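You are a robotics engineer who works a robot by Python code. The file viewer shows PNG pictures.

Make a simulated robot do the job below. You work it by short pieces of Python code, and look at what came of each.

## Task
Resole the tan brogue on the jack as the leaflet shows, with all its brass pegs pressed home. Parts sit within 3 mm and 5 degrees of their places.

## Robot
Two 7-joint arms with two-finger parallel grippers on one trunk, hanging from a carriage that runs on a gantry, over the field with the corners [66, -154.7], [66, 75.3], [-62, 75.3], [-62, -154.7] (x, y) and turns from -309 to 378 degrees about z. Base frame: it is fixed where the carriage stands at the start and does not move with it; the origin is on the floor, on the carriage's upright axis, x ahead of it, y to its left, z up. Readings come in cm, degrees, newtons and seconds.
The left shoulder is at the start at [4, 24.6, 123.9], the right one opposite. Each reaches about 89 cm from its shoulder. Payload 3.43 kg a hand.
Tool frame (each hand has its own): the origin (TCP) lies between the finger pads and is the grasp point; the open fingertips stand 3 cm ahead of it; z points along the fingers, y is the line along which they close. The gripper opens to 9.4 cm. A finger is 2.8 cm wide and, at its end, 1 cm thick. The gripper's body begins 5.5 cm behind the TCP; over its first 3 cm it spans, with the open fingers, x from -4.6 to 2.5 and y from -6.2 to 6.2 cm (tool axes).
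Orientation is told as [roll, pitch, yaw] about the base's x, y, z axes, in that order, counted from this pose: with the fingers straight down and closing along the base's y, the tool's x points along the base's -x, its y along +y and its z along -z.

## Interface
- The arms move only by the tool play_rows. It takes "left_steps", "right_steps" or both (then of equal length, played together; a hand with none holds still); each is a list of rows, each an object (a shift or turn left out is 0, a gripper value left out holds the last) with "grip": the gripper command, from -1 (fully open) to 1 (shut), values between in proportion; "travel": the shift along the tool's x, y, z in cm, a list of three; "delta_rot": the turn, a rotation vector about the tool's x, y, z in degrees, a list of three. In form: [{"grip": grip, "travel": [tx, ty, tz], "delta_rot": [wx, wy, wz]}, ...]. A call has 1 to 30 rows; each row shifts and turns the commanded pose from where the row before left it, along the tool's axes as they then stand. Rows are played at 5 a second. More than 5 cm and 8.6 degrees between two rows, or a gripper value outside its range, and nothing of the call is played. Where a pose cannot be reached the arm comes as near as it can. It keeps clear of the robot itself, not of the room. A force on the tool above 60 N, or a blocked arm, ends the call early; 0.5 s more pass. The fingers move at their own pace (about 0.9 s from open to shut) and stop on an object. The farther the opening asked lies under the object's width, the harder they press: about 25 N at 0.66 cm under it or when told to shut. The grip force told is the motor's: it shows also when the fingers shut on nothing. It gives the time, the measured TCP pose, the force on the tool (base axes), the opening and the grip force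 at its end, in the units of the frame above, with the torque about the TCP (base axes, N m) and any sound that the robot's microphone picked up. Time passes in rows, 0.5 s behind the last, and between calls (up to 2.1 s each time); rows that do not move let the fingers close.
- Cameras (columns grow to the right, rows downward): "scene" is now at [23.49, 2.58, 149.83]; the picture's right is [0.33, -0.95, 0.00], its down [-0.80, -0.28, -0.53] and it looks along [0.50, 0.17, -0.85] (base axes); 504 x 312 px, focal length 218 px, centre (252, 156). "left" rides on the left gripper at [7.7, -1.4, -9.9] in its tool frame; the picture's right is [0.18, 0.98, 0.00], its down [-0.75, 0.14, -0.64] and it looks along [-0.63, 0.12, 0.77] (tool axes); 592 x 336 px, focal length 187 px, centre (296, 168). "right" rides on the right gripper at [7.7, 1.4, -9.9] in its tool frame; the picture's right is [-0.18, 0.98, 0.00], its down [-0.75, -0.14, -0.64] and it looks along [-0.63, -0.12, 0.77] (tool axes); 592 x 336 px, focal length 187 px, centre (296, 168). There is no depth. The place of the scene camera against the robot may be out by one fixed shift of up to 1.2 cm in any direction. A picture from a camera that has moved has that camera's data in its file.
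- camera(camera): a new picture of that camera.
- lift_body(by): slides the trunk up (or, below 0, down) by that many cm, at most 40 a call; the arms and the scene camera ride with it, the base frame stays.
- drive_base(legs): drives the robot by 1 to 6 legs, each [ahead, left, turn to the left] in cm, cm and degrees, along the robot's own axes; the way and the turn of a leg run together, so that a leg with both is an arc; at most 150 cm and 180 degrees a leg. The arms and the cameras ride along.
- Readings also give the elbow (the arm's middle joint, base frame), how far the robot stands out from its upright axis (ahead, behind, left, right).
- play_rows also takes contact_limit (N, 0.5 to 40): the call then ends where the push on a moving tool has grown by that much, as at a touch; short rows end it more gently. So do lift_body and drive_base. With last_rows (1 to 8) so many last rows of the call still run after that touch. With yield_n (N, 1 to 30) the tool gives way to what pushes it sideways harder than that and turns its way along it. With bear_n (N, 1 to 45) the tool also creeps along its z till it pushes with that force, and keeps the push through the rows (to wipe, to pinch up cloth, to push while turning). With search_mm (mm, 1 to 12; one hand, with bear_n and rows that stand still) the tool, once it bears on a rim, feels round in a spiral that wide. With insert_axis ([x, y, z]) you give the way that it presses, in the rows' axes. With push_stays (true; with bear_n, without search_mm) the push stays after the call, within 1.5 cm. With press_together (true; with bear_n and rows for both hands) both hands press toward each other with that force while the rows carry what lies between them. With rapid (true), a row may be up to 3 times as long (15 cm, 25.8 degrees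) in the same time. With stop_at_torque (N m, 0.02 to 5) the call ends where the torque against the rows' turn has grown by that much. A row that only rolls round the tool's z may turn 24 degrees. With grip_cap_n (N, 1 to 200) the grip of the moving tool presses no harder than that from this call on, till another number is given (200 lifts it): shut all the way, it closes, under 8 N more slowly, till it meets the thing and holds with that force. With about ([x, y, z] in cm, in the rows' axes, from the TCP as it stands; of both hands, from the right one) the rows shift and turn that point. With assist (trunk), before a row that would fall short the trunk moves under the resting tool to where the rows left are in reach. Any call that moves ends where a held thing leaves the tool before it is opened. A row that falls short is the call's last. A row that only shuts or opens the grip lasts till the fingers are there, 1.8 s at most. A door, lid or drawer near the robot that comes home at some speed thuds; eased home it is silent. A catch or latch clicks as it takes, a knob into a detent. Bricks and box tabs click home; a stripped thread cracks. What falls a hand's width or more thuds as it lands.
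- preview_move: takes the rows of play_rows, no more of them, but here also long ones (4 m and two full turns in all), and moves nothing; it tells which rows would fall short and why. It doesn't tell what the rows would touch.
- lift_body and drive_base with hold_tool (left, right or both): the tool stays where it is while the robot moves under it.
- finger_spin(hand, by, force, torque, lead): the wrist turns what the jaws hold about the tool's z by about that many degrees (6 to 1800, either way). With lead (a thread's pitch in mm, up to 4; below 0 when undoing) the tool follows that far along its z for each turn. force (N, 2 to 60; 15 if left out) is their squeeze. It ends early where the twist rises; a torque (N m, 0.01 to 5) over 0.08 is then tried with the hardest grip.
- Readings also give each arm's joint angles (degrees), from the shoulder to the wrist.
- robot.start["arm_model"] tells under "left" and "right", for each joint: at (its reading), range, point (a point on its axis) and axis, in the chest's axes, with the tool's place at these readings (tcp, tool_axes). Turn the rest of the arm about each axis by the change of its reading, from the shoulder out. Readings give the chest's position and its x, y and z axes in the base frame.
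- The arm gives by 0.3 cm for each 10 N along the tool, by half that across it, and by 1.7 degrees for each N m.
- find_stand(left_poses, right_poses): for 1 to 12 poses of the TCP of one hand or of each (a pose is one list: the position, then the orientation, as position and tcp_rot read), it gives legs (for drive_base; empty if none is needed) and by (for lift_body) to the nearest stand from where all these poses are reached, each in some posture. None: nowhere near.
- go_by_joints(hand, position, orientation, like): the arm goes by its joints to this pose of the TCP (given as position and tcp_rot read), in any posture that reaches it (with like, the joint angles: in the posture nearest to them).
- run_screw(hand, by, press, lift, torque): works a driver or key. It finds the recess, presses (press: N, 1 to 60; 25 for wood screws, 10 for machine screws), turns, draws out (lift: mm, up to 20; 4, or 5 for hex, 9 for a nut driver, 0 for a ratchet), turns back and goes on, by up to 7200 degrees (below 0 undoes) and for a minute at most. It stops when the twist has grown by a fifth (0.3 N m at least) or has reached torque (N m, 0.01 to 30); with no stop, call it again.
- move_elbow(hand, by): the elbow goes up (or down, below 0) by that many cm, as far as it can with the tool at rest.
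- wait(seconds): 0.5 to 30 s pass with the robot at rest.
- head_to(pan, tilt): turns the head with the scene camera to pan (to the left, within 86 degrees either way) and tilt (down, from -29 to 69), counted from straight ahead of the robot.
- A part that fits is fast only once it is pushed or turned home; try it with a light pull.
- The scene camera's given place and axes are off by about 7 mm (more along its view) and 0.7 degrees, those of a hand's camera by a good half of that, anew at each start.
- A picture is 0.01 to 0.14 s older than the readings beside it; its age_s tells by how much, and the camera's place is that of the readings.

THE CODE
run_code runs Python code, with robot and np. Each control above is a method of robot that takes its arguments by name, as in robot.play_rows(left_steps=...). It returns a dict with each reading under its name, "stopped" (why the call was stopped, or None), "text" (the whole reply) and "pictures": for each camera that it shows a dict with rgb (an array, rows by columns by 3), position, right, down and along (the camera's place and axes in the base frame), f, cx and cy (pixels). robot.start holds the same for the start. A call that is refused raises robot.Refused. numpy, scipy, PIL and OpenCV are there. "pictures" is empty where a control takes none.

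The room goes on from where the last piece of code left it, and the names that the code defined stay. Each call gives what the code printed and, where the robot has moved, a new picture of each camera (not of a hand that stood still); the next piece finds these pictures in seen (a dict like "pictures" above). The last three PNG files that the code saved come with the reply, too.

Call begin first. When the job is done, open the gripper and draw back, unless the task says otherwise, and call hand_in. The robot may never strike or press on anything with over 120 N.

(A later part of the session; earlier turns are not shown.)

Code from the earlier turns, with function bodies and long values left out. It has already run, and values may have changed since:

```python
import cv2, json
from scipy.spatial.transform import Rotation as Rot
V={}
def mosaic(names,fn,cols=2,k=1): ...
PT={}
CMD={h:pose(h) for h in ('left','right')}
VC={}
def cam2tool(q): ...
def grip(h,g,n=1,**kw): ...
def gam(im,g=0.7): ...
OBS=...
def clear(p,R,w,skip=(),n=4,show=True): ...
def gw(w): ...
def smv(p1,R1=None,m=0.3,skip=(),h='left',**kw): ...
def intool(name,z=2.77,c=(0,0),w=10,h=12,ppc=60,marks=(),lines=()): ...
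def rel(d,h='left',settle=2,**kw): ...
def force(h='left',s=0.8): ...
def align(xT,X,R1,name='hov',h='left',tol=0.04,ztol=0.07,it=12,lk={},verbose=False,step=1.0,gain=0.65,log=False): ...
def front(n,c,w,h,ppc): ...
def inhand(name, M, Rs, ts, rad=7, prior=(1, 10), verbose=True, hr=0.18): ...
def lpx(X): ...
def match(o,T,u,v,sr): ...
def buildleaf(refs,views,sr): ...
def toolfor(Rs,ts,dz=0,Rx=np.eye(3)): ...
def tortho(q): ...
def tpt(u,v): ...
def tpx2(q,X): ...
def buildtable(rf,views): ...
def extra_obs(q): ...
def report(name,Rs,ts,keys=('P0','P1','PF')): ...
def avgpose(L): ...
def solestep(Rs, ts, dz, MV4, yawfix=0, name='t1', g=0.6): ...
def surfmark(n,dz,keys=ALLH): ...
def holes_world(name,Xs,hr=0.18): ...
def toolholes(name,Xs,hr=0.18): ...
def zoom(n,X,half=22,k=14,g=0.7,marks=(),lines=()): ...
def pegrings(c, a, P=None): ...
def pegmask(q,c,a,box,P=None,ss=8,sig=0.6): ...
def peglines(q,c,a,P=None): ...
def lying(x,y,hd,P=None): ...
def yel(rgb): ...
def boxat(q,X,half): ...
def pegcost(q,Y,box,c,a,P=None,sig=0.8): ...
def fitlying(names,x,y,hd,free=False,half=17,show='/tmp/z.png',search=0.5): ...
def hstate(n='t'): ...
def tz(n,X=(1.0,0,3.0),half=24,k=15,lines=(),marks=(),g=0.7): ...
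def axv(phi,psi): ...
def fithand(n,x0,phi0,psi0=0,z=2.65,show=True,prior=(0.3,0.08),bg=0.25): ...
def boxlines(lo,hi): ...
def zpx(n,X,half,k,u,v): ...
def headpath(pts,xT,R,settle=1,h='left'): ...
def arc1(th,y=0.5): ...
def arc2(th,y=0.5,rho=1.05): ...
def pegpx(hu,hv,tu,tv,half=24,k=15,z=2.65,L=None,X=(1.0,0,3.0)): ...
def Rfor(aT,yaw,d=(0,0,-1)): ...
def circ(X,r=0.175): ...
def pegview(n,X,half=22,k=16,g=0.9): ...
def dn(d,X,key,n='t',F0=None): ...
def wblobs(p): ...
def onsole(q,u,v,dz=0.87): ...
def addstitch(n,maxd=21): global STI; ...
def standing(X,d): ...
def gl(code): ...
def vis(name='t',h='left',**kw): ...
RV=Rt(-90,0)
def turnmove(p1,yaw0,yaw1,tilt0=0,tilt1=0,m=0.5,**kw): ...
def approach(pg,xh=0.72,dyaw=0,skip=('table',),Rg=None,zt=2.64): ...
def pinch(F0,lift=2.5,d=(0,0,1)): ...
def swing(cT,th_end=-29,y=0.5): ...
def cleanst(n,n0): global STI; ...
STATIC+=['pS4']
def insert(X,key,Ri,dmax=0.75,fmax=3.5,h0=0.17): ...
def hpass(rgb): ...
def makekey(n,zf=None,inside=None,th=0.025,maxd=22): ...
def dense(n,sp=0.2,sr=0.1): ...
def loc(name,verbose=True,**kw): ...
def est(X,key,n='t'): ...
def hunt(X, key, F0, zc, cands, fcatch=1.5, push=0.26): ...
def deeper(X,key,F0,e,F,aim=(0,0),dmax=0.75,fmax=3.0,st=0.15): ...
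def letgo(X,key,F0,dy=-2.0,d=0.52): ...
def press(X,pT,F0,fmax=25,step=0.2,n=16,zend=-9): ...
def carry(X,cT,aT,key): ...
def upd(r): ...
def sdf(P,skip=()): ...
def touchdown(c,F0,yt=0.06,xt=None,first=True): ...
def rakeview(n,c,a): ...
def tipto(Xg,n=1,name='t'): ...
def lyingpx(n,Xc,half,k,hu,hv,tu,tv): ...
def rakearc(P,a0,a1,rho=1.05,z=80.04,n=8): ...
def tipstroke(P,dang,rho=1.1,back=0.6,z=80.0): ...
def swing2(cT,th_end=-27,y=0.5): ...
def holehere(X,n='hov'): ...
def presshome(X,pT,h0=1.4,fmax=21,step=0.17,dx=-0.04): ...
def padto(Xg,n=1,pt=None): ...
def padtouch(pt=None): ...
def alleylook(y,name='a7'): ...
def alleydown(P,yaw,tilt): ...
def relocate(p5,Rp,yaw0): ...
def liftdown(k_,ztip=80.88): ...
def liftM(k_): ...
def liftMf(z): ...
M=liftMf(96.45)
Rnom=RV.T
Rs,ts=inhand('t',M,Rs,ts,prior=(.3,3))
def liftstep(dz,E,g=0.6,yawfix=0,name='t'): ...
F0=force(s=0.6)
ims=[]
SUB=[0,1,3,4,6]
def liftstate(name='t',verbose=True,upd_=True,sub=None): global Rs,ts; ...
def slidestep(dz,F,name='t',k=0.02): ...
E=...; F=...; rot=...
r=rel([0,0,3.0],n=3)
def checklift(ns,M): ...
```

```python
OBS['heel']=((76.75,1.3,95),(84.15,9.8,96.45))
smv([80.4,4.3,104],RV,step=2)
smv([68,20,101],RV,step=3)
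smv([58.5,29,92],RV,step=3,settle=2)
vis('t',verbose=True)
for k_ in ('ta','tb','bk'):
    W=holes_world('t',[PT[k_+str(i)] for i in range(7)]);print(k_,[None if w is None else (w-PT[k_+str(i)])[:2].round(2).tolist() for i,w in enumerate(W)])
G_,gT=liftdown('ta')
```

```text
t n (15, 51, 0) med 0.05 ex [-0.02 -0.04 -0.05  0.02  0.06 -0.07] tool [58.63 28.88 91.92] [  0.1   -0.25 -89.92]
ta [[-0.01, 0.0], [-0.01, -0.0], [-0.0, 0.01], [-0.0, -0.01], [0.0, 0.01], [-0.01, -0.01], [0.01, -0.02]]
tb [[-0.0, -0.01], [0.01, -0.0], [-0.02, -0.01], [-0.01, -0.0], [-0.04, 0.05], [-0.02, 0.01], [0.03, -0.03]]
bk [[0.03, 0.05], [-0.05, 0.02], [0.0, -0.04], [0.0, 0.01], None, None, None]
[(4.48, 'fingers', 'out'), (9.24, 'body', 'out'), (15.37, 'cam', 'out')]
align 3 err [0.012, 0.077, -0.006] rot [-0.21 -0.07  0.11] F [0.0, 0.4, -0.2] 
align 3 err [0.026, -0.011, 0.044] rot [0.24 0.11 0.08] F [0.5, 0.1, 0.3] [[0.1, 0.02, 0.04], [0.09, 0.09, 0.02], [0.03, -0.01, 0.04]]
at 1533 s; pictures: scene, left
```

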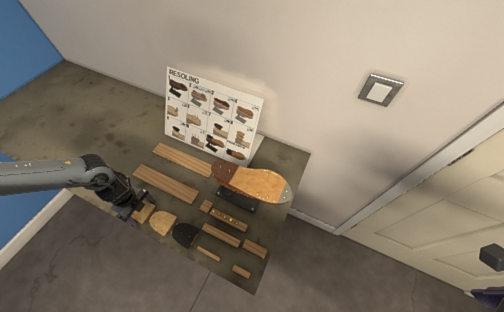

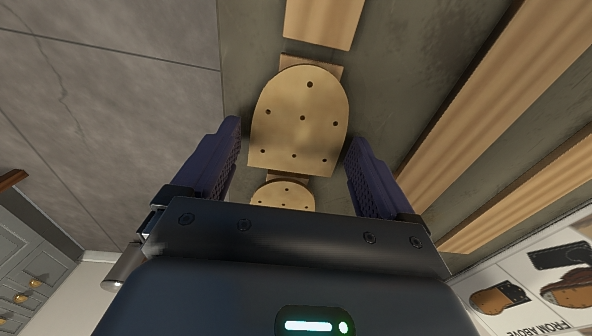

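```python
def liftpick(k_,ztop):
    global M,Rs,ts,F0
    F0=force(s=0.5)
    r=grip('left',gw(7.8));print(r['left_grip_width'],r['left_grasp_force'])
    r=grip('left',gw(6.5));print(r['left_grip_width'],r['left_grasp_force'],force(s=0.5)-F0)
    assert 7.0<r['left_grip_width']<7.5
    t,R=vis('t1',verbose=True)
    for i in range(7):
        if k_+str(i) in STATIC: STATIC.remove(k_+str(i))
    P=np.array([PT[k_+str(i)] for i in range(7)]);Pt=(P-t)@R
    r=rel([0,0,0.6],n=2);r=rel([0,0,2.5],n=3);print(r['stopped'],r['left_grip_width'],force(s=0.5)-F0)
    t2,R2=vis('t2',verbose=True)
    M=liftMf(ztop);Rs=RV.T.copy();ts=Pt[2]-Rs@M[2]
    for n in ('t1','t2'): Rs,ts=inhand(n,M,Rs,ts,prior=(1,10))
    print((M@Rs.T+ts).round(2).tolist())
    cv2.imwrite('/tmp/z.png',intool('t2',z=2.55,c=(1.5,0),w=10,h=10,ppc=60,marks=[m for m in M@Rs.T+ts])[...,::-1])
liftpick('ta',96.95)
```

```text
7.8 0.1
7.32 20.0 [ 0.31 -0.32 -0.69]
t1 n (8, 17, 0) med 0.07 ex [ 0.04 -0.09  0.01  0.03  0.06 -0.06] tool [58.46 29.01 83.92] [ -0.1    0.25 -89.92]
None 7.32 [-0.15 -0.34 -0.78]
t2 n (5, 31, 0) med 0.06 ex [-0.07 -0.05  0.04 -0.04  0.06 -0.07] tool [58.22 28.96 86.99] [ -0.13   0.21 -89.92]
t1 n 7 maxres 0.13 centre [1.14 0.05 2.62] rot vs nominal [-0.33 -0.61  0.08]
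t2 n 7 maxres 0.16 centre [1.14 0.05 2.62] rot vs nominal [-0.02 -0.61  0.07]
[[4.57, 0.06, 2.66], [2.27, 2.51, 2.64], [2.27, 0.06, 2.64], [2.27, -2.39, 2.64], [-1.13, 2.65, 2.6], [-1.13, 0.05, 2.6], [-1.13, -2.55, 2.6]]
at 1538 s; pictures: scene, left, z.png
```

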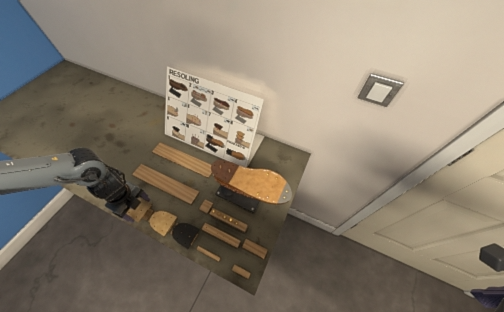

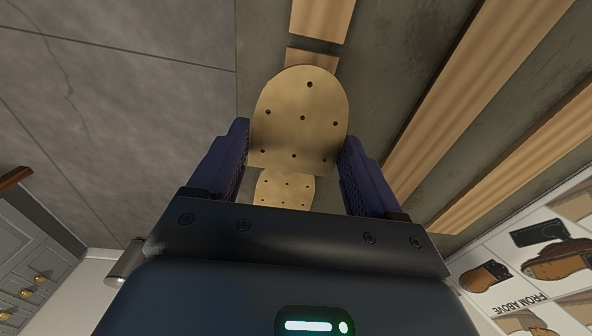

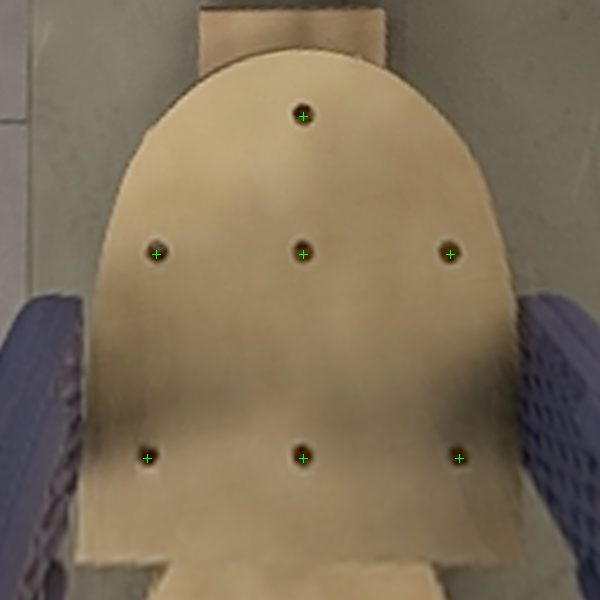

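```python
BIAS=np.array([-0.01,0.015,0])
def lifthover(th):
    global E,rot,F0,F
    pF,RF=toolfor(Rs,ts);cM=M[[2,5]].mean(0);dzt=98.0+th-cM[2]
    p=CMD['left'][0]
    smv([p[0]+1.5,p[1]-1,96],step=3,skip=('lifts',))
    smv([70,13,104.5],RF,step=3)
    smv(pF+[0,0,dzt+1.3],RF,step=2,settle=3)
    t,R=vis('t',verbose=True);E,rot=liftstate()
    pF,RF=toolfor(Rs,ts)
    t,R=align(Rs@cM+ts,cM+BIAS+[0,0,dzt+0.3],RF,tol=0.04,ztol=0.08,it=8,log=True)
    E,rot=liftstate('hov');F0=force(s=0.6)
    E,rot,F=liftstep(E[[2,5],2].mean()-dzt-0.12,E-BIAS,yawfix=-0.5*rot[2] if abs(rot[2])>0.4 else 0)
    for i in range(4):
        if np.abs((E-BIAS)[[2,5],:2]).max()<0.055: break
        E,rot,F=liftstep(0.0,E-BIAS)
    return dzt
dzt=lifthover(0.5)
```

```text
t n (9, 44, 3) med 0.08 ex [-0.02  0.03 -0.   -0.07  0.11 -0.06] tool [ 80.29   4.12 102.52] [  0.14   0.51 -89.88]
pin0 [-0.105, -0.074, 2.956] pin1 [-0.109, -0.073, 2.978] rot [-0.37, 0.04, -0.06] n (9, 44, 3) inhand [0.57, 0.05, 2.61] [0.2, -0.9, 0.2]
align 6 err [-0.023, 0.025, 0.006] rot [ 0.11 -0.   -0.03] F [0.2, -0.1, 0.4] [[-0.0, -0.04, -0.06], [-0.02, 0.06, 0.03], [-0.02, 0.05, 0.04], [-0.03, 0.04, 0.04], [0.02, -0.05, 0.03], [-0.02, 0.03, 0.01]]
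pin0 [-0.032, 0.038, 1.849] pin1 [-0.035, 0.038, 1.842] rot [0.12, -0.18, -0.04] n (9, 41, 7) inhand [0.56, 0.05, 2.62] [0.0, -0.9, 0.2]
pin0 [0.057, 0.08, 1.68] pin1 [0.055, 0.08, 1.677] rot [0.05, -0.2, -0.03] n (9, 46, 8) inhand [0.56, 0.05, 2.62] [0.0, -0.9, 0.2]
     F [0.2, 0.2, 0.1] w 7.32 
pin0 [0.015, -0.01, 1.619] pin1 [0.012, -0.01, 1.612] rot [0.11, -0.21, -0.05] n (9, 43, 6) inhand [0.56, 0.05, 2.62] [0.1, -0.9, 0.2]
     F [-0.1, -0.3, -0.3] w 7.32
at 1549 s; pictures: scene, left
```

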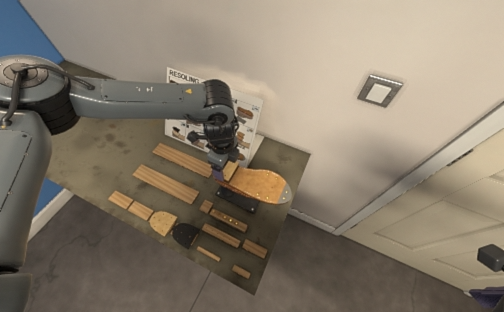

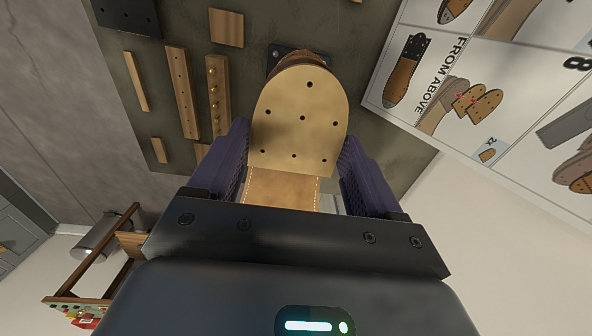

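```python
def liftlower():
    global E,rot,F
    ims=[]
    for dz in (0.45,0.25):
        E,rot,F=liftstep(dz,E-BIAS,g=0.5);ims.append(intool('t',z=2.6,c=(1.0,0),w=8,h=8,ppc=55))
        if F[2]>3 or np.linalg.norm(F[:2])>4: mosaic(ims,'/tmp/z.png',3);return False
    for i in range(8):
        h=E[[2,5],2].mean()
        E,rot,F=slidestep(min(0.3,max(0.09,h-0.03)),F)
        if F[2]>2.5 or np.linalg.norm(F[:2])>5 or h<-0.1: break
    ims.append(intool('t',z=2.6,c=(1.0,0),w=8,h=8,ppc=55));mosaic(ims,'/tmp/z.png',3);return True
print(liftlower())
```

```text
pin0 [-0.046, -0.019, 1.236] pin1 [-0.048, -0.019, 1.241] rot [-0.09, -0.34, -0.02] n (9, 43, 5) inhand [0.56, 0.05, 2.62] [-0.1, -1.1, 0.1]
     F [0.6, 0.1, -0.4] w 7.32 
pin0 [-0.07, -0.033, 0.913] pin1 [-0.068, -0.033, 0.908] rot [0.08, -0.34, 0.04] n (9, 42, 8) inhand [0.56, 0.05, 2.63] [-0.1, -0.9, 0.1]
     F [0.2, -0.2, -0.4] w 7.32 
pin0 [-0.046, -0.023, 0.703] pin1 [-0.048, -0.023, 0.697] rot [0.1, -0.22, -0.05] n (9, 41, 4) inhand [0.56, 0.05, 2.62] [-0.0, -0.8, 0.2]
     F [-0.1, -0.0, -0.2] w 7.32 
pin0 [-0.06, -0.032, 0.393] pin1 [-0.061, -0.032, 0.385] rot [0.14, -0.31, -0.02] n (9, 40, 5) inhand [0.56, 0.05, 2.63] [-0.1, -0.8, 0.1]
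     F [0.3, 0.1, -0.4] w 7.32 
pin0 [-0.009, 0.003, 0.073] pin1 [-0.011, 0.003, 0.065] rot [0.14, -0.16, -0.02] n (9, 41, 5) inhand [0.56, 0.05, 2.62] [-0.0, -0.8, 0.2]
     F [-1.0, -0.4, 0.2] w 7.32 
pin0 [-0.01, 0.003, 0.076] pin1 [-0.012, 0.003, 0.067] rot [0.15, -0.12, -0.02] n (9, 41, 5) inhand [0.56, 0.05, 2.62] [0.0, -0.8, 0.2]
     F [-1.7, -0.3, -0.4] w 7.32 
pin0 [-0.016, -0.006, 0.003] pin1 [-0.019, -0.006, -0.003] rot [0.1, -0.16, -0.05] n (9, 39, 4) inhand [0.56, 0.05, 2.63] [-0.0, -0.8, 0.2]
     F [-0.7, 0.4, 1.3] w 7.32 
pin0 [-0.006, -0.003, -0.021] pin1 [-0.009, -0.003, -0.01] rot [-0.18, -0.1, -0.05] n (9, 39, 3) inhand [0.56, 0.05, 2.63] [-0.0, -1.1, 0.2]
     F [-0.6, 0.3, 2.5] w 7.32 
True
at 1556 s; pictures: scene, left, z.png
```

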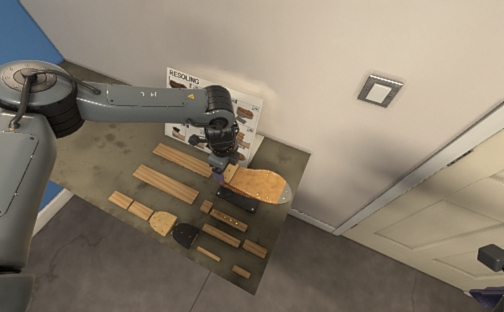

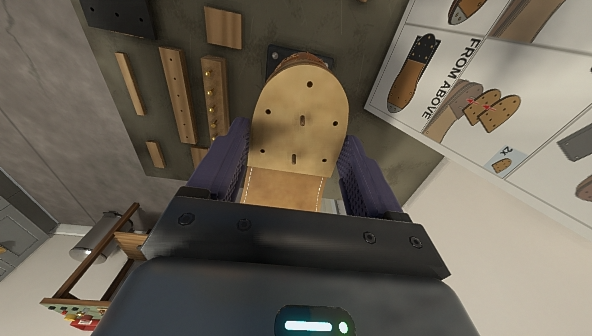

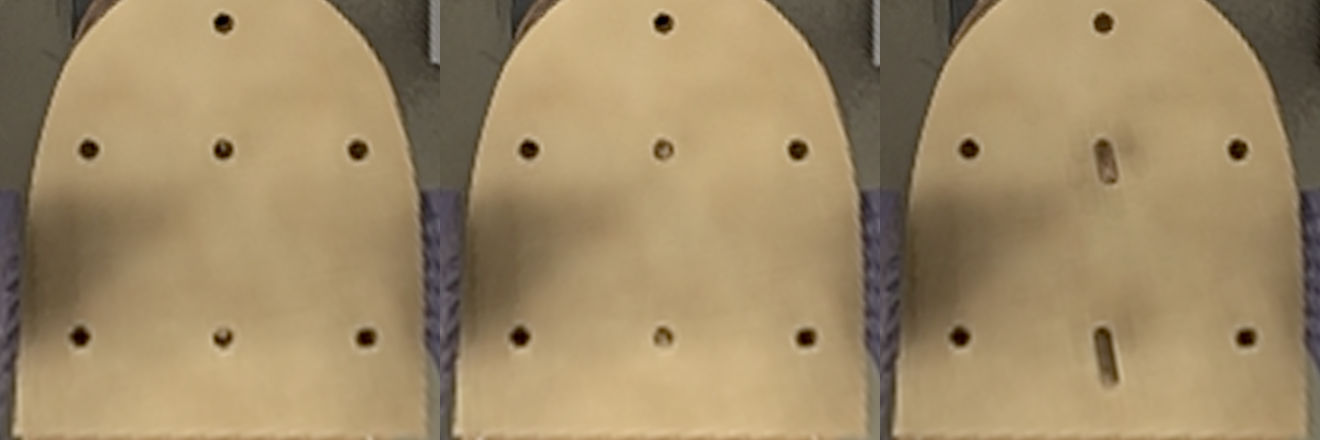

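```python
def liftrelease():
    r=grip('left',gw(8.7));print(r['left_grip_width'],force(s=0.5)-F0)
    vis('t0',sync=True)
    r=rel([0,0,3.0],n=3);print(r['stopped'])
    vis('t',verbose=True);checklift(['t0','t'],M)
    OBS['heel']=((76.75,1.3,95),(84.15,9.8,M[0,2]))
    return gam(V['t']['rgb'])
im=liftrelease();cv2.imwrite('/tmp/z.png',im[...,::-1])
smv([80.4,4.3,104],RV,step=2)
smv([68,15,101],RV,step=3)
smv([58.5,19.2,92],RV,step=3,settle=2)
vis('t',verbose=True)
for k_ in ('tb','bk'):
    W=holes_world('t',[PT[k_+str(i)] for i in range(7)]);print(k_,[None if w is None else (w-PT[k_+str(i)])[:2].round(2).tolist() for i,w in enumerate(W)])
G_,gT=liftdown('tb')
```

```text
8.71 [0.03 0.09 0.25]
None
t n (9, 47, 7) med 0.11 ex [-0.03  0.05  0.05  0.   -0.11  0.04] tool [ 80.38   4.22 102.34] [  0.23   0.94 -89.89]
t0 [[-0.01, 0.02], [-0.01, 0.03], [0.0, 0.02], [-0.01, 0.03], [0.0, 0.01]]
t [[-0.02, -0.0], [-0.02, 0.01], [-0.02, 0.0], [-0.0, -0.02], [-0.01, -0.01]]
t n (15, 25, 0) med 0.05 ex [-0.03 -0.03 -0.04 -0.01 -0.   -0.07] tool [58.45 19.28 91.99] [ -0.09   0.32 -89.93]
tb [[0.0, 0.01], [0.01, 0.01], [-0.02, 0.01], [-0.0, -0.01], [-0.02, 0.01], [-0.02, -0.01], [-0.01, 0.0]]
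bk [[-0.01, 0.02], [-0.02, 0.0], [-0.02, -0.02], [-0.01, -0.03], [-0.0, -0.01], [-0.03, 0.05], [-0.0, 0.01]]
[(4.47, 'fingers', 'out'), (8.67, 'fingers', 'toe'), (9.24, 'body', 'out')]
align 1 err [0.044, -0.021, -0.078] rot [-0.18 -0.01  0.04] F [0.9, 0.0, -0.7] 
align 5 err [-0.069, -0.031, -0.055] rot [-0.11 -0.03  0.04] F [0.0, 0.1, 0.3] [[-0.02, 0.1, 0.0], [-0.06, -0.05, -0.07], [0.02, 0.01, 0.07], [0.03, 0.02, 0.07], [-0.07, -0.03, -0.06]]
at 1568 s; pictures: scene, left, z.png
```

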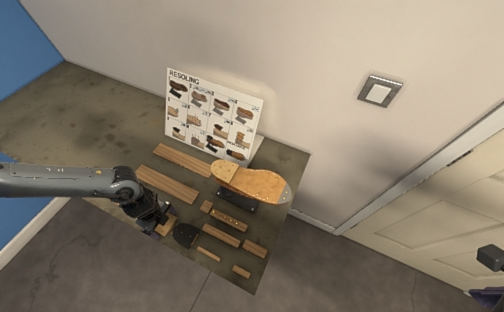

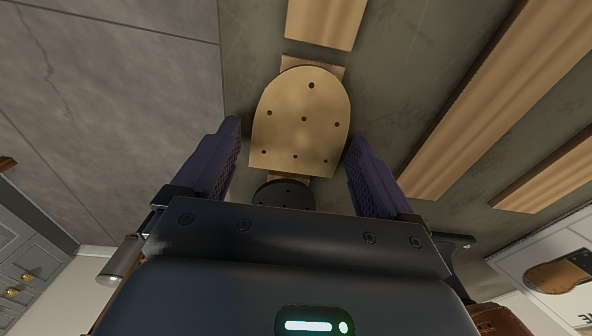

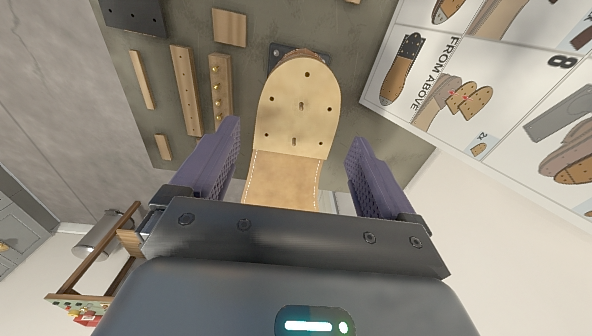

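```python
liftpick('tb',97.45)
BIAS=np.array([-0.025,0.0,0])
dzt=lifthover(0.5)
```

```text
7.81 0.1
7.33 20.0 [0.05 0.1  0.65]
t1 n (8, 2, 0) med 0.21 ex [ 0.   -0.06 -0.04  0.    0.03 -0.01] tool [58.43 19.16 83.8 ] [  0.03  -0.09 -89.95]
None 7.33 [-0.08 -0.11 -0.04]
t2 n (3, 9, 0) med 0.06 ex [-0.06 -0.02 -0.    0.02  0.08 -0.11] tool [58.32 19.17 86.92] [  0.    -0.16 -89.98]
t1 n 7 maxres 0.14 centre [1.18 0.08 2.51] rot vs nominal [0.39 0.06 0.65]
t2 n 7 maxres 0.25 centre [1.18 0.08 2.51] rot vs nominal [ 0.55 -0.08  0.53]
[[4.61, 0.11, 2.51], [2.28, 2.54, 2.53], [2.31, 0.09, 2.51], [2.33, -2.36, 2.49], [-1.12, 2.66, 2.53], [-1.09, 0.06, 2.51], [-1.07, -2.54, 2.48]]
t n (9, 44, 6) med 0.09 ex [ 0.    0.02 -0.02  0.   -0.01 -0.07] tool [ 80.43   4.07 102.44] [  0.54  -0.02 -89.93]
pin0 [0.084, -0.116, 2.475] pin1 [0.047, -0.116, 2.488] rot [-0.21, -0.15, -0.62] n (9, 44, 6) inhand [0.6, 0.07, 2.51] [0.4, -0.2, 0.7]
align 8 err [-0.014, -0.049, -0.052] rot [-0.24 -0.19 -0.12] F [-0.5, -0.2, -0.3] [[-0.08, -0.07, 0.02], [-0.11, 0.04, -0.0], [0.01, 0.1, -0.0], [0.06, -0.03, -0.13], [0.06, 0.11, 0.08], [-0.08, 0.03, 0.07], [-0.04, -0.07, -0.04], [-0.01, -0.05, -0.05]]
pin0 [-0.037, -0.05, 1.288] pin1 [-0.043, -0.05, 1.298] rot [-0.17, -0.26, -0.1] n (8, 44, 7) inhand [0.6, 0.07, 2.51] [0.3, -0.1, 0.7]
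pin0 [-0.059, -0.054, 1.19] pin1 [-0.064, -0.054, 1.201] rot [-0.18, -0.35, -0.09] n (8, 44, 9) inhand [0.6, 0.07, 2.52] [0.3, -0.2, 0.7]
     F [0.1, 0.0, 0.4] w 7.33
at 1584 s; pictures: scene, left, z.png
```

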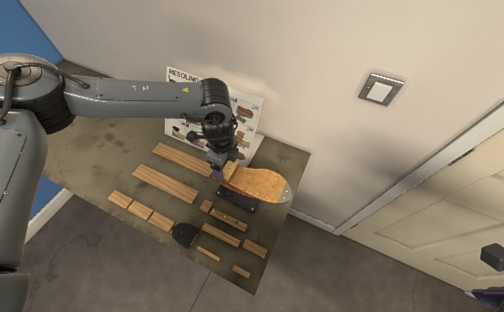

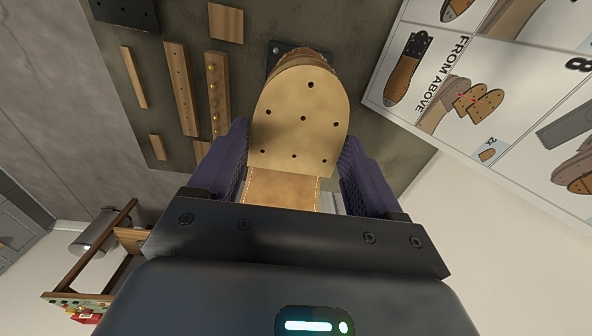

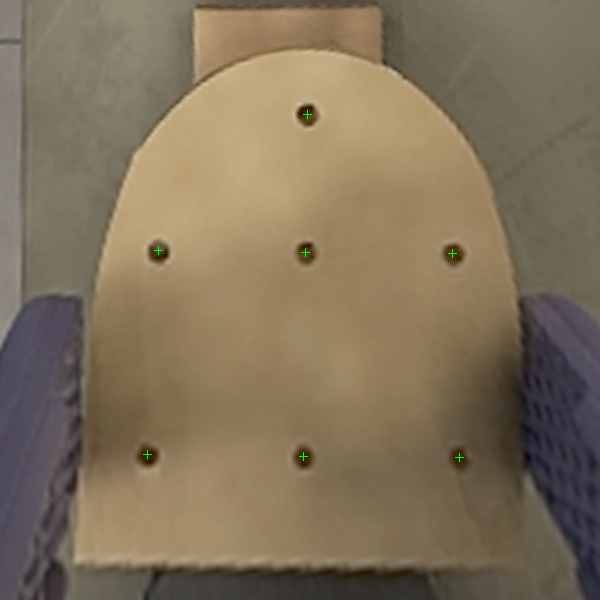

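```python
print(liftlower())
```

```text
pin0 [-0.027, 0.007, 0.795] pin1 [-0.034, 0.007, 0.807] rot [-0.19, -0.31, -0.11] n (8, 43, 8) inhand [0.6, 0.07, 2.51] [0.3, -0.1, 0.7]
     F [-0.5, -0.8, 1.1] w 7.33 
pin0 [-0.029, 0.003, 0.478] pin1 [-0.032, 0.003, 0.485] rot [-0.12, -0.35, -0.04] n (8, 44, 8) inhand [0.6, 0.07, 2.51] [0.3, -0.1, 0.7]
     F [-0.2, -0.7, 0.3] w 7.33 
pin0 [-0.028, 0.015, 0.177] pin1 [-0.034, 0.015, 0.17] rot [0.12, -0.27, -0.1] n (9, 42, 5) inhand [0.6, 0.07, 2.5] [0.4, 0.1, 0.7]
     F [0.4, -0.6, 0.2] w 7.33 
pin0 [-0.024, 0.019, 0.057] pin1 [-0.03, 0.019, 0.052] rot [0.08, -0.36, -0.1] n (8, 41, 5) inhand [0.6, 0.07, 2.51] [0.3, 0.1, 0.7]
     F [0.3, -0.0, 0.3] w 7.33 
pin0 [-0.011, 0.014, 0.002] pin1 [-0.019, 0.014, 0.001] rot [0.02, -0.24, -0.12] n (8, 42, 4) inhand [0.6, 0.07, 2.51] [0.3, 0.1, 0.7]
     F [0.0, 0.2, 1.7] w 7.33 
pin0 [-0.003, 0.013, -0.017] pin1 [-0.007, 0.013, -0.018] rot [0.01, -0.09, -0.07] n (8, 43, 5) inhand [0.6, 0.07, 2.51] [0.2, 0.1, 0.7]
     F [-1.5, -0.9, 3.4] w 7.33 
True
at 1589 s; pictures: scene, left, z.png
```

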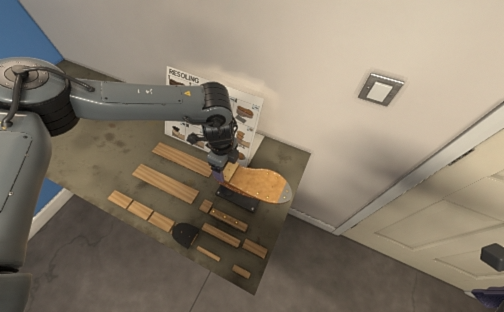

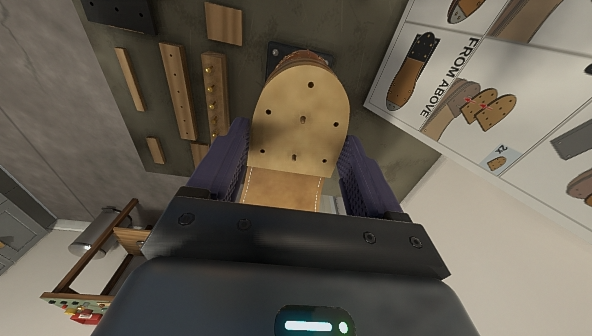

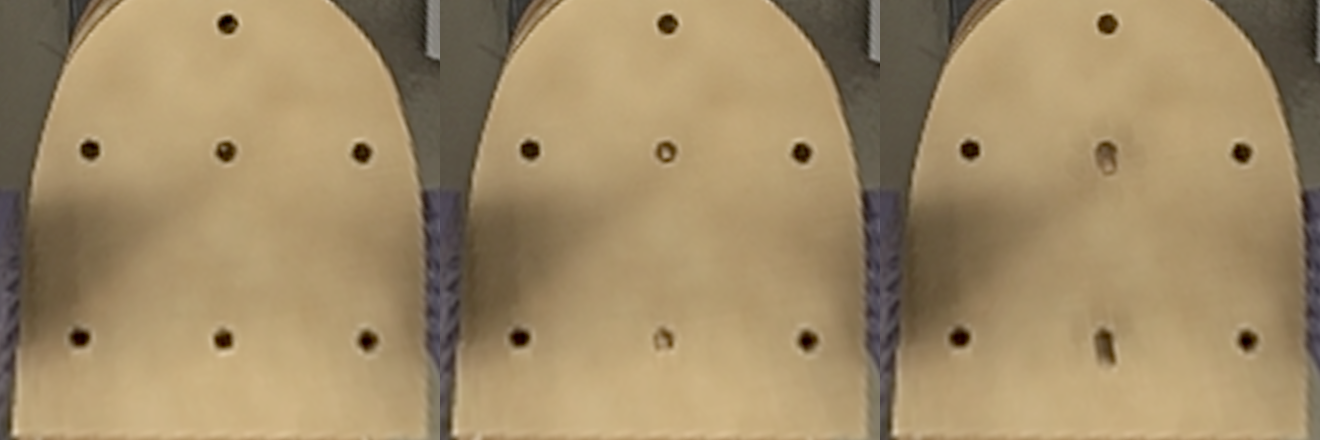

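```python
im=liftrelease();cv2.imwrite('/tmp/z.png',im[...,::-1])
smv([80.4,4.3,104.5],RV,step=2)
smv([68,8,102],RV,step=3)
smv([58.5,9.4,92],RV,step=3,settle=2)
vis('t',verbose=True)
for k_ in ('bk',):
    W=holes_world('t',[PT[k_+str(i)] for i in range(7)]);print(k_,[None if w is None else (w-PT[k_+str(i)])[:2].round(2).tolist() for i,w in enumerate(W)])
G_=np.array([PT['bk5'][0]-0.04,PT['bk5'][1]+1.15,80.9])
clear(G_-RV@gT,RV,8.7,skip=('lifts','table'))
```

```text
8.69 [ 0.07 -0.04  0.16]
None
t n (9, 48, 2) med 0.07 ex [-0.03 -0.02 -0.09 -0.06 -0.08 -0.01] tool [ 80.49   4.2  102.73] [  0.43   0.51 -89.4 ]
t0 [[-0.02, 0.02], [-0.02, 0.02], [-0.01, 0.02], [-0.01, 0.03], [-0.01, -0.0]]
t [[0.03, 0.03], [0.02, 0.04], [0.03, 0.03], [0.03, 0.01], [0.04, 0.01]]
t n (13, 0, 4) med 0.08 ex [-0.02  0.01  0.01  0.09 -0.08 -0.04] tool [58.44  9.34 92.03] [  0.26  -0.03 -89.93]
bk [[-0.02, 0.01], [-0.02, 0.0], [-0.01, 0.0], [-0.01, 0.01], [-0.03, 0.02], [-0.02, 0.01], [-0.01, 0.01]]
[(2.14, 'fingers', 'srack'), (4.22, 'fingers', 'lrack'), (4.46, 'fingers', 'toe'), (4.56, 'fingers', 'blkS')]
at 1596 s; pictures: scene, left, z.png
```

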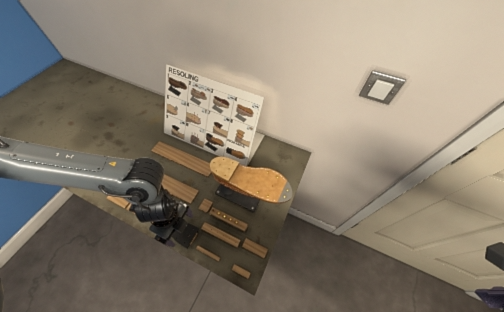

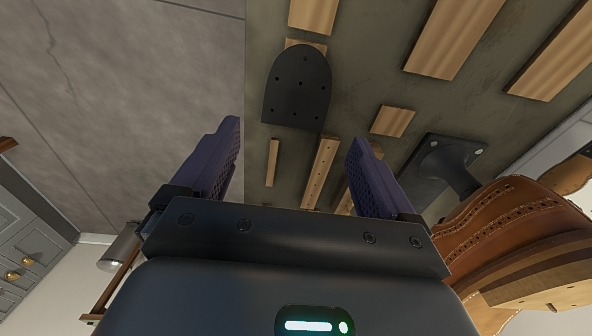

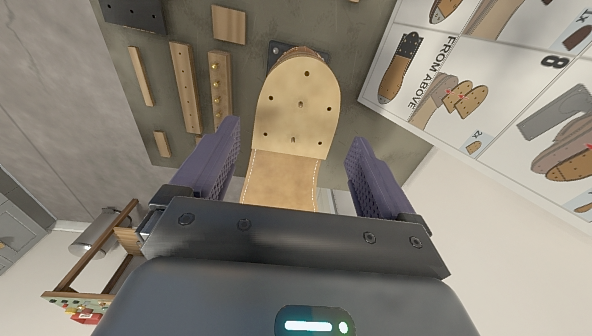

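```python
G_,gT=liftdown('bk',ztip=80.92)
print(VC['hov']['n'])
cv2.imwrite('/tmp/z.png',intool('hov',z=2.5,c=(1.5,0),w=12,h=10,ppc=60)[...,::-1])
```

```text
[(2.14, 'fingers', 'srack'), (4.22, 'fingers', 'lrack'), (4.46, 'fingers', 'toe')]
align 1 err [0.003, -0.115, 0.097] rot [-0.01  0.02  0.04] F [-0.3, -0.7, -0.2] 
align 3 err [0.03, 0.013, 0.051] rot [-0.12 -0.1   0.15] F [0.9, 0.5, 0.8] [[-0.11, 0.01, -0.06], [-0.08, -0.09, 0.05], [0.03, 0.01, 0.05]]
(8, 0, 0)
at 1600 s; pictures: scene, left, z.png
```

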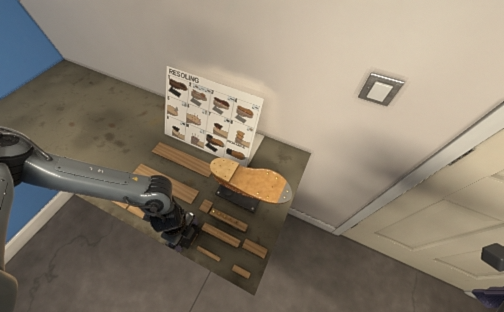

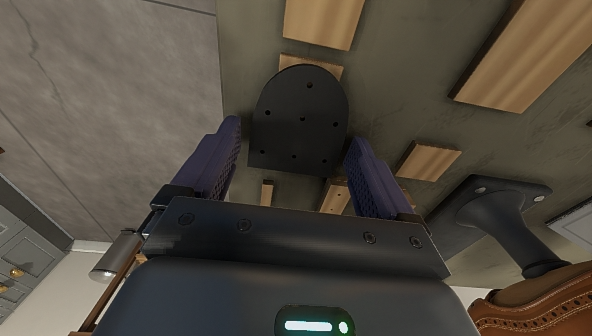

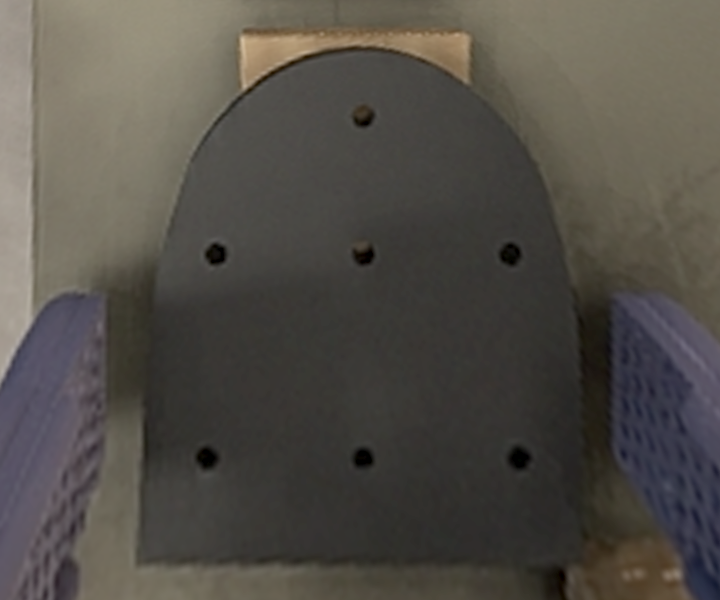

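```python
liftpick('bk',98.07)
```

```text
7.82 0.0
7.33 20.0 [0.29 0.06 0.21]
t1 n (8, 0, 0) med 0.14 ex [ 0.    0.03  0.04 -0.01  0.01  0.09] tool [58.46  9.46 83.97] [  0.09  -0.06 -89.78]
None 7.32 [-0.13  0.21 -0.29]
t2 n (2, 1, 0) med 0.06 ex [-0.03 -0.06  0.03 -0.07  0.03 -0.07] tool [58.55  9.44 87.06] [  0.08  -0.1  -89.9 ]
t1 n 7 maxres 0.28 centre [1.14 0.05 2.47] rot vs nominal [ 0.07 -0.23 -0.05]
t2 n 7 maxres 0.19 centre [1.15 0.04 2.46] rot vs nominal [-0.08  0.23 -0.15]
[[4.58, 0.04, 2.45], [2.29, 2.49, 2.46], [2.28, 0.04, 2.46], [2.27, -2.41, 2.46], [-1.11, 2.65, 2.47], [-1.12, 0.05, 2.47], [-1.13, -2.55, 2.48]]
at 1605 s; pictures: scene, left, z.png
```

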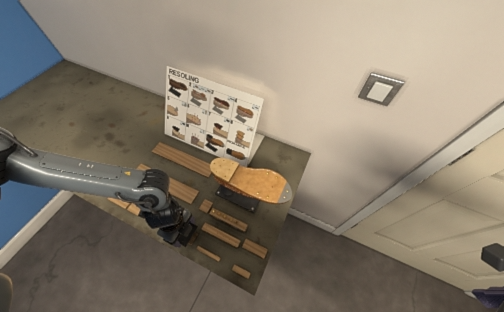

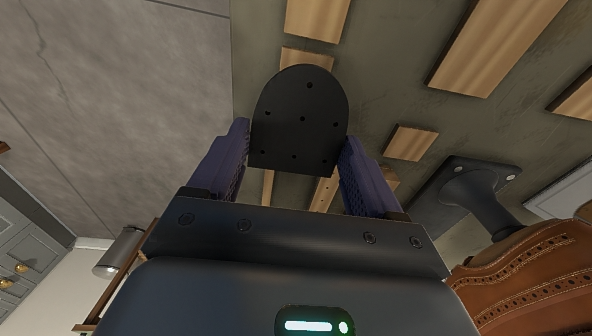

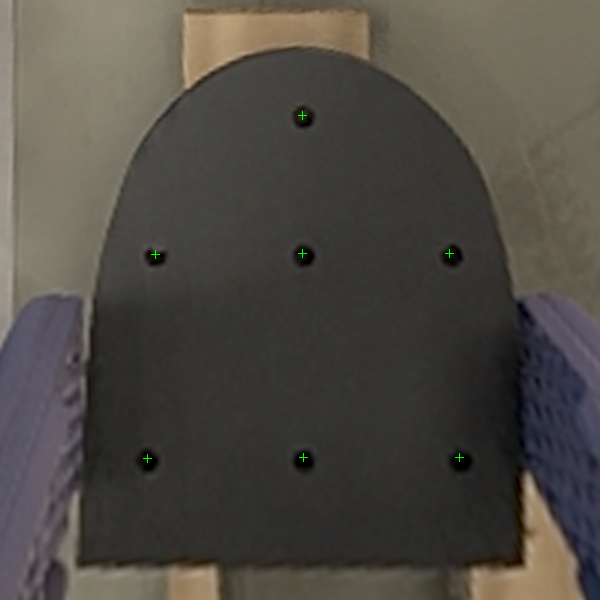

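```python
BIAS=np.array([-0.02,0.005,0])
dzt=lifthover(0.62)
```

```text
t n (6, 40, 4) med 0.08 ex [-0.01 -0.   -0.   -0.04  0.07 -0.01] tool [ 80.11   4.27 102.35] [ -0.15  -0.3  -90.25]
pin0 [-0.291, 0.047, 1.772] pin1 [-0.306, 0.047, 1.818] rot [-0.77, 0.09, -0.26] n (6, 40, 4) inhand [0.57, 0.05, 2.48] [-0.1, -0.5, 0.0]
align 1 err [-0.006, -0.007, 0.012] rot [-0.09 -0.26 -0.24] F [0.5, -0.6, -0.1] [[-0.01, -0.01, 0.01]]
pin0 [-0.019, -0.001, 0.865] pin1 [-0.034, -0.001, 0.856] rot [0.14, -0.35, -0.26] n (6, 42, 6) inhand [0.57, 0.04, 2.48] [-0.1, -0.2, 0.0]
pin0 [0.013, -0.122, 0.64] pin1 [0.001, -0.122, 0.631] rot [0.16, -0.32, -0.21] n (6, 41, 8) inhand [0.57, 0.05, 2.48] [-0.1, -0.3, -0.0]
     F [-0.1, -0.1, 0.3] w 7.32 
pin0 [0.116, -0.076, 0.617] pin1 [0.103, -0.076, 0.613] rot [0.06, -0.31, -0.23] n (6, 41, 7) inhand [0.57, 0.05, 2.49] [-0.1, -0.3, 0.0]
     F [-0.3, -0.1, -0.1] w 7.32 
pin0 [0.094, 0.019, 0.615] pin1 [0.08, 0.019, 0.603] rot [0.2, -0.29, -0.23] n (6, 40, 4) inhand [0.57, 0.05, 2.48] [-0.2, -0.2, -0.0]
     F [-0.1, 0.1, -0.2] w 7.32 
pin0 [-0.07, 0.046, 0.591] pin1 [-0.086, 0.046, 0.585] rot [0.1, -0.15, -0.26] n (6, 41, 8) inhand [0.56, 0.05, 2.49] [0.0, -0.3, 0.1]
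     F [-0.3, 0.3, -0.3] w 7.32 
pin0 [-0.066, 0.038, 0.597] pin1 [-0.081, 0.038, 0.589] rot [0.13, -0.22, -0.26] n (6, 41, 8) inhand [0.57, 0.05, 2.49] [-0.0, -0.3, 0.0]
     F [-0.6, 0.2, -0.0] w 7.32
at 1616 s; pictures: scene, left
```

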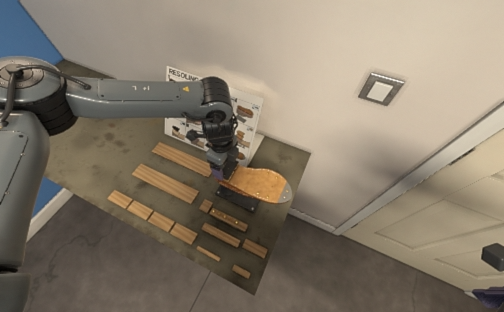

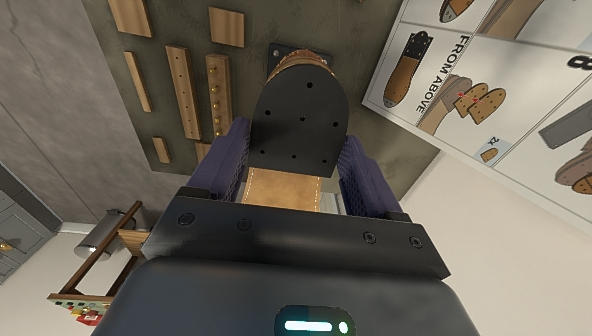

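```python
ims=[]
E,rot,F=liftstep(0.3,E-BIAS,g=0.6);ims.append(intool('t',z=2.48,c=(1.0,0),w=8,h=8,ppc=55))
for i in range(7):
    if F[2]>2.5 or np.linalg.norm(F[:2])>5: break
    h=E[[2,5],2].mean()
    if h<-0.12: break
    E,rot,F=slidestep(min(0.2,max(0.09,h-0.03)),F)
ims.append(intool('t',z=2.48,c=(1.0,0),w=8,h=8,ppc=55));mosaic(ims,'/tmp/z.png',2)
```

```text
pin0 [-0.023, -0.045, 0.383] pin1 [-0.036, -0.045, 0.37] rot [0.22, -0.23, -0.23] n (6, 41, 6) inhand [0.57, 0.05, 2.49] [-0.1, -0.2, 0.0]
     F [-0.8, 0.5, 0.5] w 7.32 
pin0 [-0.075, 0.01, 0.151] pin1 [-0.089, 0.01, 0.151] rot [-0.0, -0.27, -0.23] n (6, 39, 10) inhand [0.57, 0.05, 2.49] [-0.0, -0.4, 0.0]
     F [-0.7, -0.3, 0.5] w 7.32 
pin0 [-0.065, 0.012, 0.029] pin1 [-0.081, 0.012, 0.02] rot [0.16, -0.13, -0.26] n (6, 38, 8) inhand [0.57, 0.05, 2.48] [0.1, -0.2, 0.0]
     F [-0.5, -0.1, -0.2] w 7.32 
pin0 [-0.063, 0.012, 0.042] pin1 [-0.078, 0.012, 0.034] rot [0.14, -0.13, -0.26] n (6, 40, 6) inhand [0.57, 0.05, 2.48] [0.1, -0.2, 0.0]
     F [-0.9, -0.2, -0.3] w 7.32 
pin0 [-0.05, 0.005, -0.023] pin1 [-0.065, 0.005, -0.029] rot [0.1, -0.1, -0.25] n (6, 40, 6) inhand [0.57, 0.05, 2.48] [-0.0, -0.2, 0.0]
     F [-0.7, 0.0, 2.3] w 7.32 
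pin0 [-0.048, 0.004, -0.039] pin1 [-0.062, 0.004, -0.043] rot [0.06, -0.04, -0.24] n (6, 39, 6) inhand [0.57, 0.05, 2.49] [0.0, -0.2, -0.0]
     F [-1.6, 0.1, 5.2] w 7.32
at 1621 s; pictures: scene, left, z.png
```

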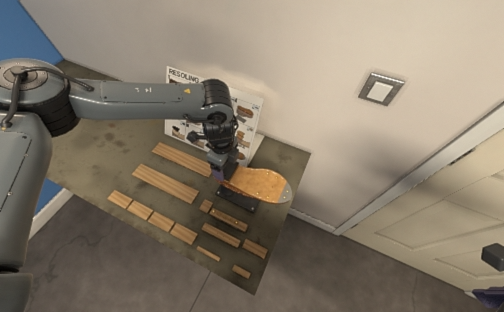

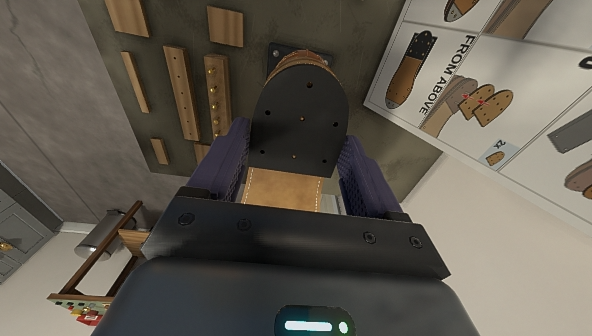

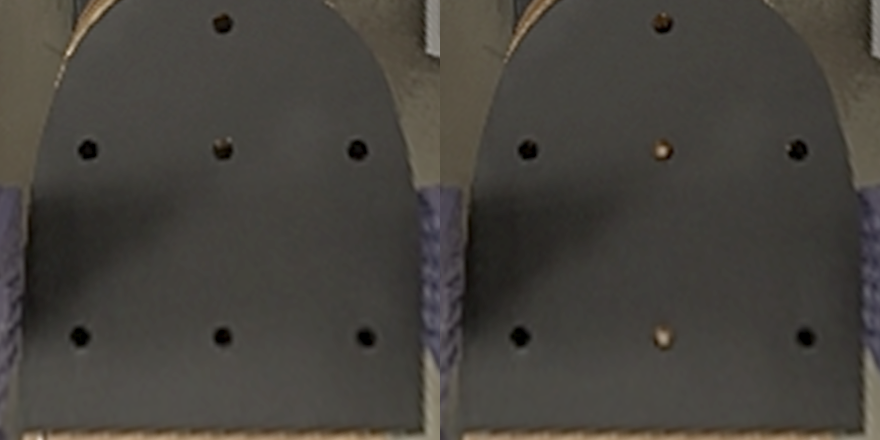

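```python
def nudge(d):
    global E,rot,F
    r=rel(d,n=1,settle=3);vis('t',sync=False)
    E,rot=liftstate('t',sub=SUB);F=np.array(r.get('left_mean force',r['left_wrist_force']))-F0
    print('     F',F.round(1).tolist(),'w',r['left_grip_width'],r['stopped'] or '')
nudge([0.03,0,0.13])
if E[[2,5],0].mean()<-0.03: nudge([0.03,0,0.03])
```

```text
pin0 [-0.052, -0.007, -0.014] pin1 [-0.066, -0.007, -0.017] rot [0.05, -0.18, -0.24] n (6, 41, 8) inhand [0.57, 0.05, 2.49] [-0.0, -0.3, -0.0]
     F [-0.6, 0.4, 1.3] w 7.32 
pin0 [-0.055, -0.011, -0.01] pin1 [-0.066, -0.011, -0.014] rot [0.07, -0.18, -0.19] n (6, 41, 8) inhand [0.56, 0.05, 2.49] [-0.0, -0.3, -0.0]
     F [-0.5, 0.0, 0.9] w 7.32
at 1623 s; pictures: scene
```

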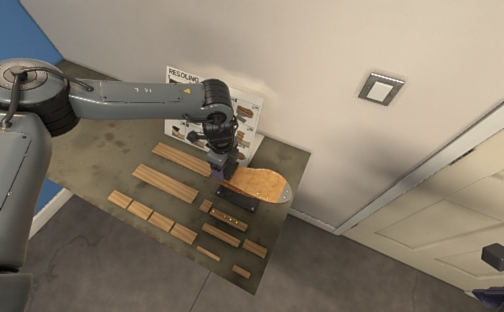

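```python
nudge([0.06,0,0.02])
if F[0]>-1.2: nudge([0.05,0,0.0])
```

```text
pin0 [-0.009, -0.009, -0.008] pin1 [-0.02, -0.009, -0.027] rot [0.31, 0.04, -0.17] n (6, 40, 5) inhand [0.57, 0.04, 2.48] [-0.0, -0.1, 0.0]
     F [-2.7, 1.1, 1.2] w 7.32
at 1624 s; pictures: scene
```

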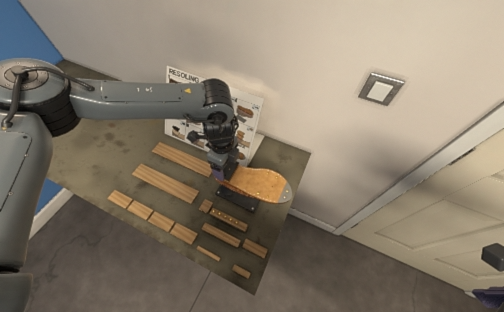

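```python
im=liftrelease()
ims=[zoom('t',[80.455,5.5,98.05],half=55,k=7,g=0.55)[0]]
smv([80.4,4.3,105],RV,step=2)
smv([73,4.5,104],RV,step=3)
turnmove([71,4.5,100.5],-90,-12,0,-45) if False else None
cv2.imwrite('/tmp/z.png',ims[0][...,::-1])
```

```text
8.71 [-0.71  0.2   0.18]
None
t n (6, 47, 3) med 0.09 ex [-0.05 -0.01  0.04 -0.1   0.02 -0.06] tool [ 80.62   4.2  103.53] [ -0.13   0.43 -90.19]
t0 [[-0.04, -0.03], [-0.04, -0.01], [-0.04, -0.01], [-0.05, -0.0], [-0.03, -0.01]]
t [[0.01, -0.02], [0.01, -0.01], [0.02, -0.0], [0.01, 0.0], [0.02, 0.0]]
at 1628 s; pictures: scene, left, z.png
```

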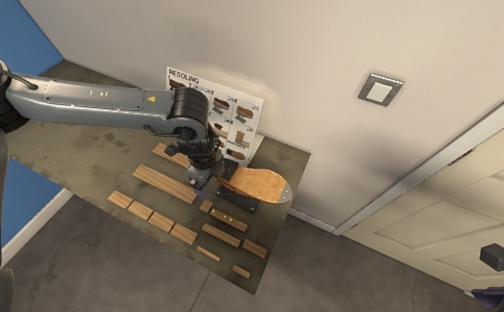

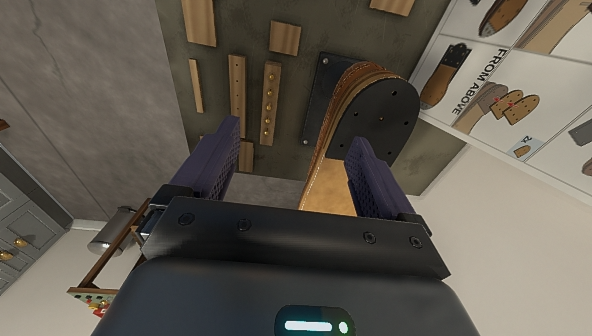

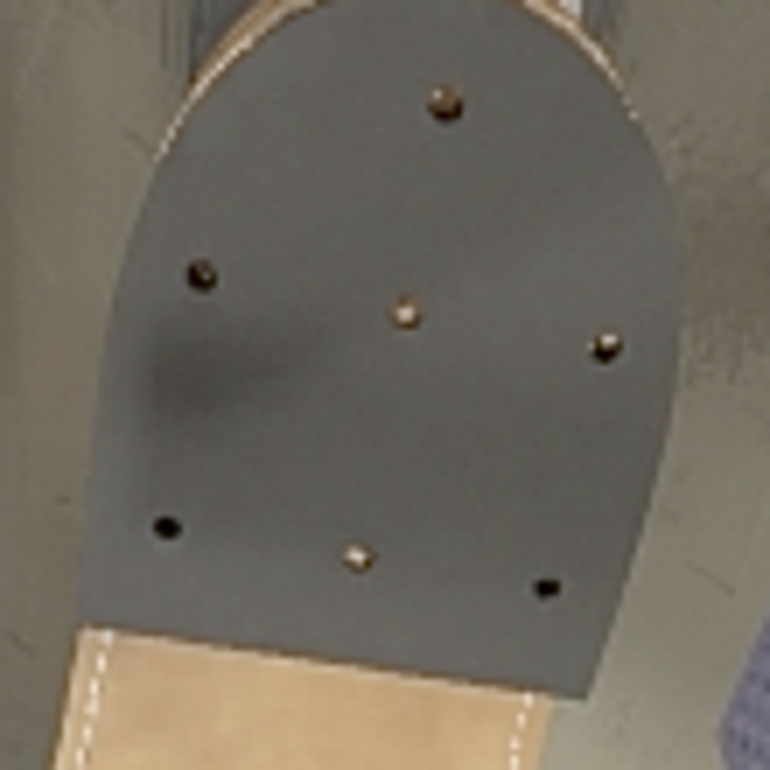

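```python
grip('left',gw(8.0))
smv([70,4.5,104],RV,step=3)
turnmove([68.5,4.5,101],-90,-12,0,-45,step=2.5)
vis('side',verbose=True,sync=False)
cv2.imwrite('/tmp/z.png',front('side',[76.75,3.5,96.3],14,7,100)[...,::-1])
```

```text
side n (0, 52, 3) med 0.05 ex [ 0.02  0.01 -0.02 -0.    0.04 -0.02] tool [ 68.45   4.56 101.05] [ -0.02 -44.94 -11.86]
at 1634 s; pictures: scene, left, z.png
```

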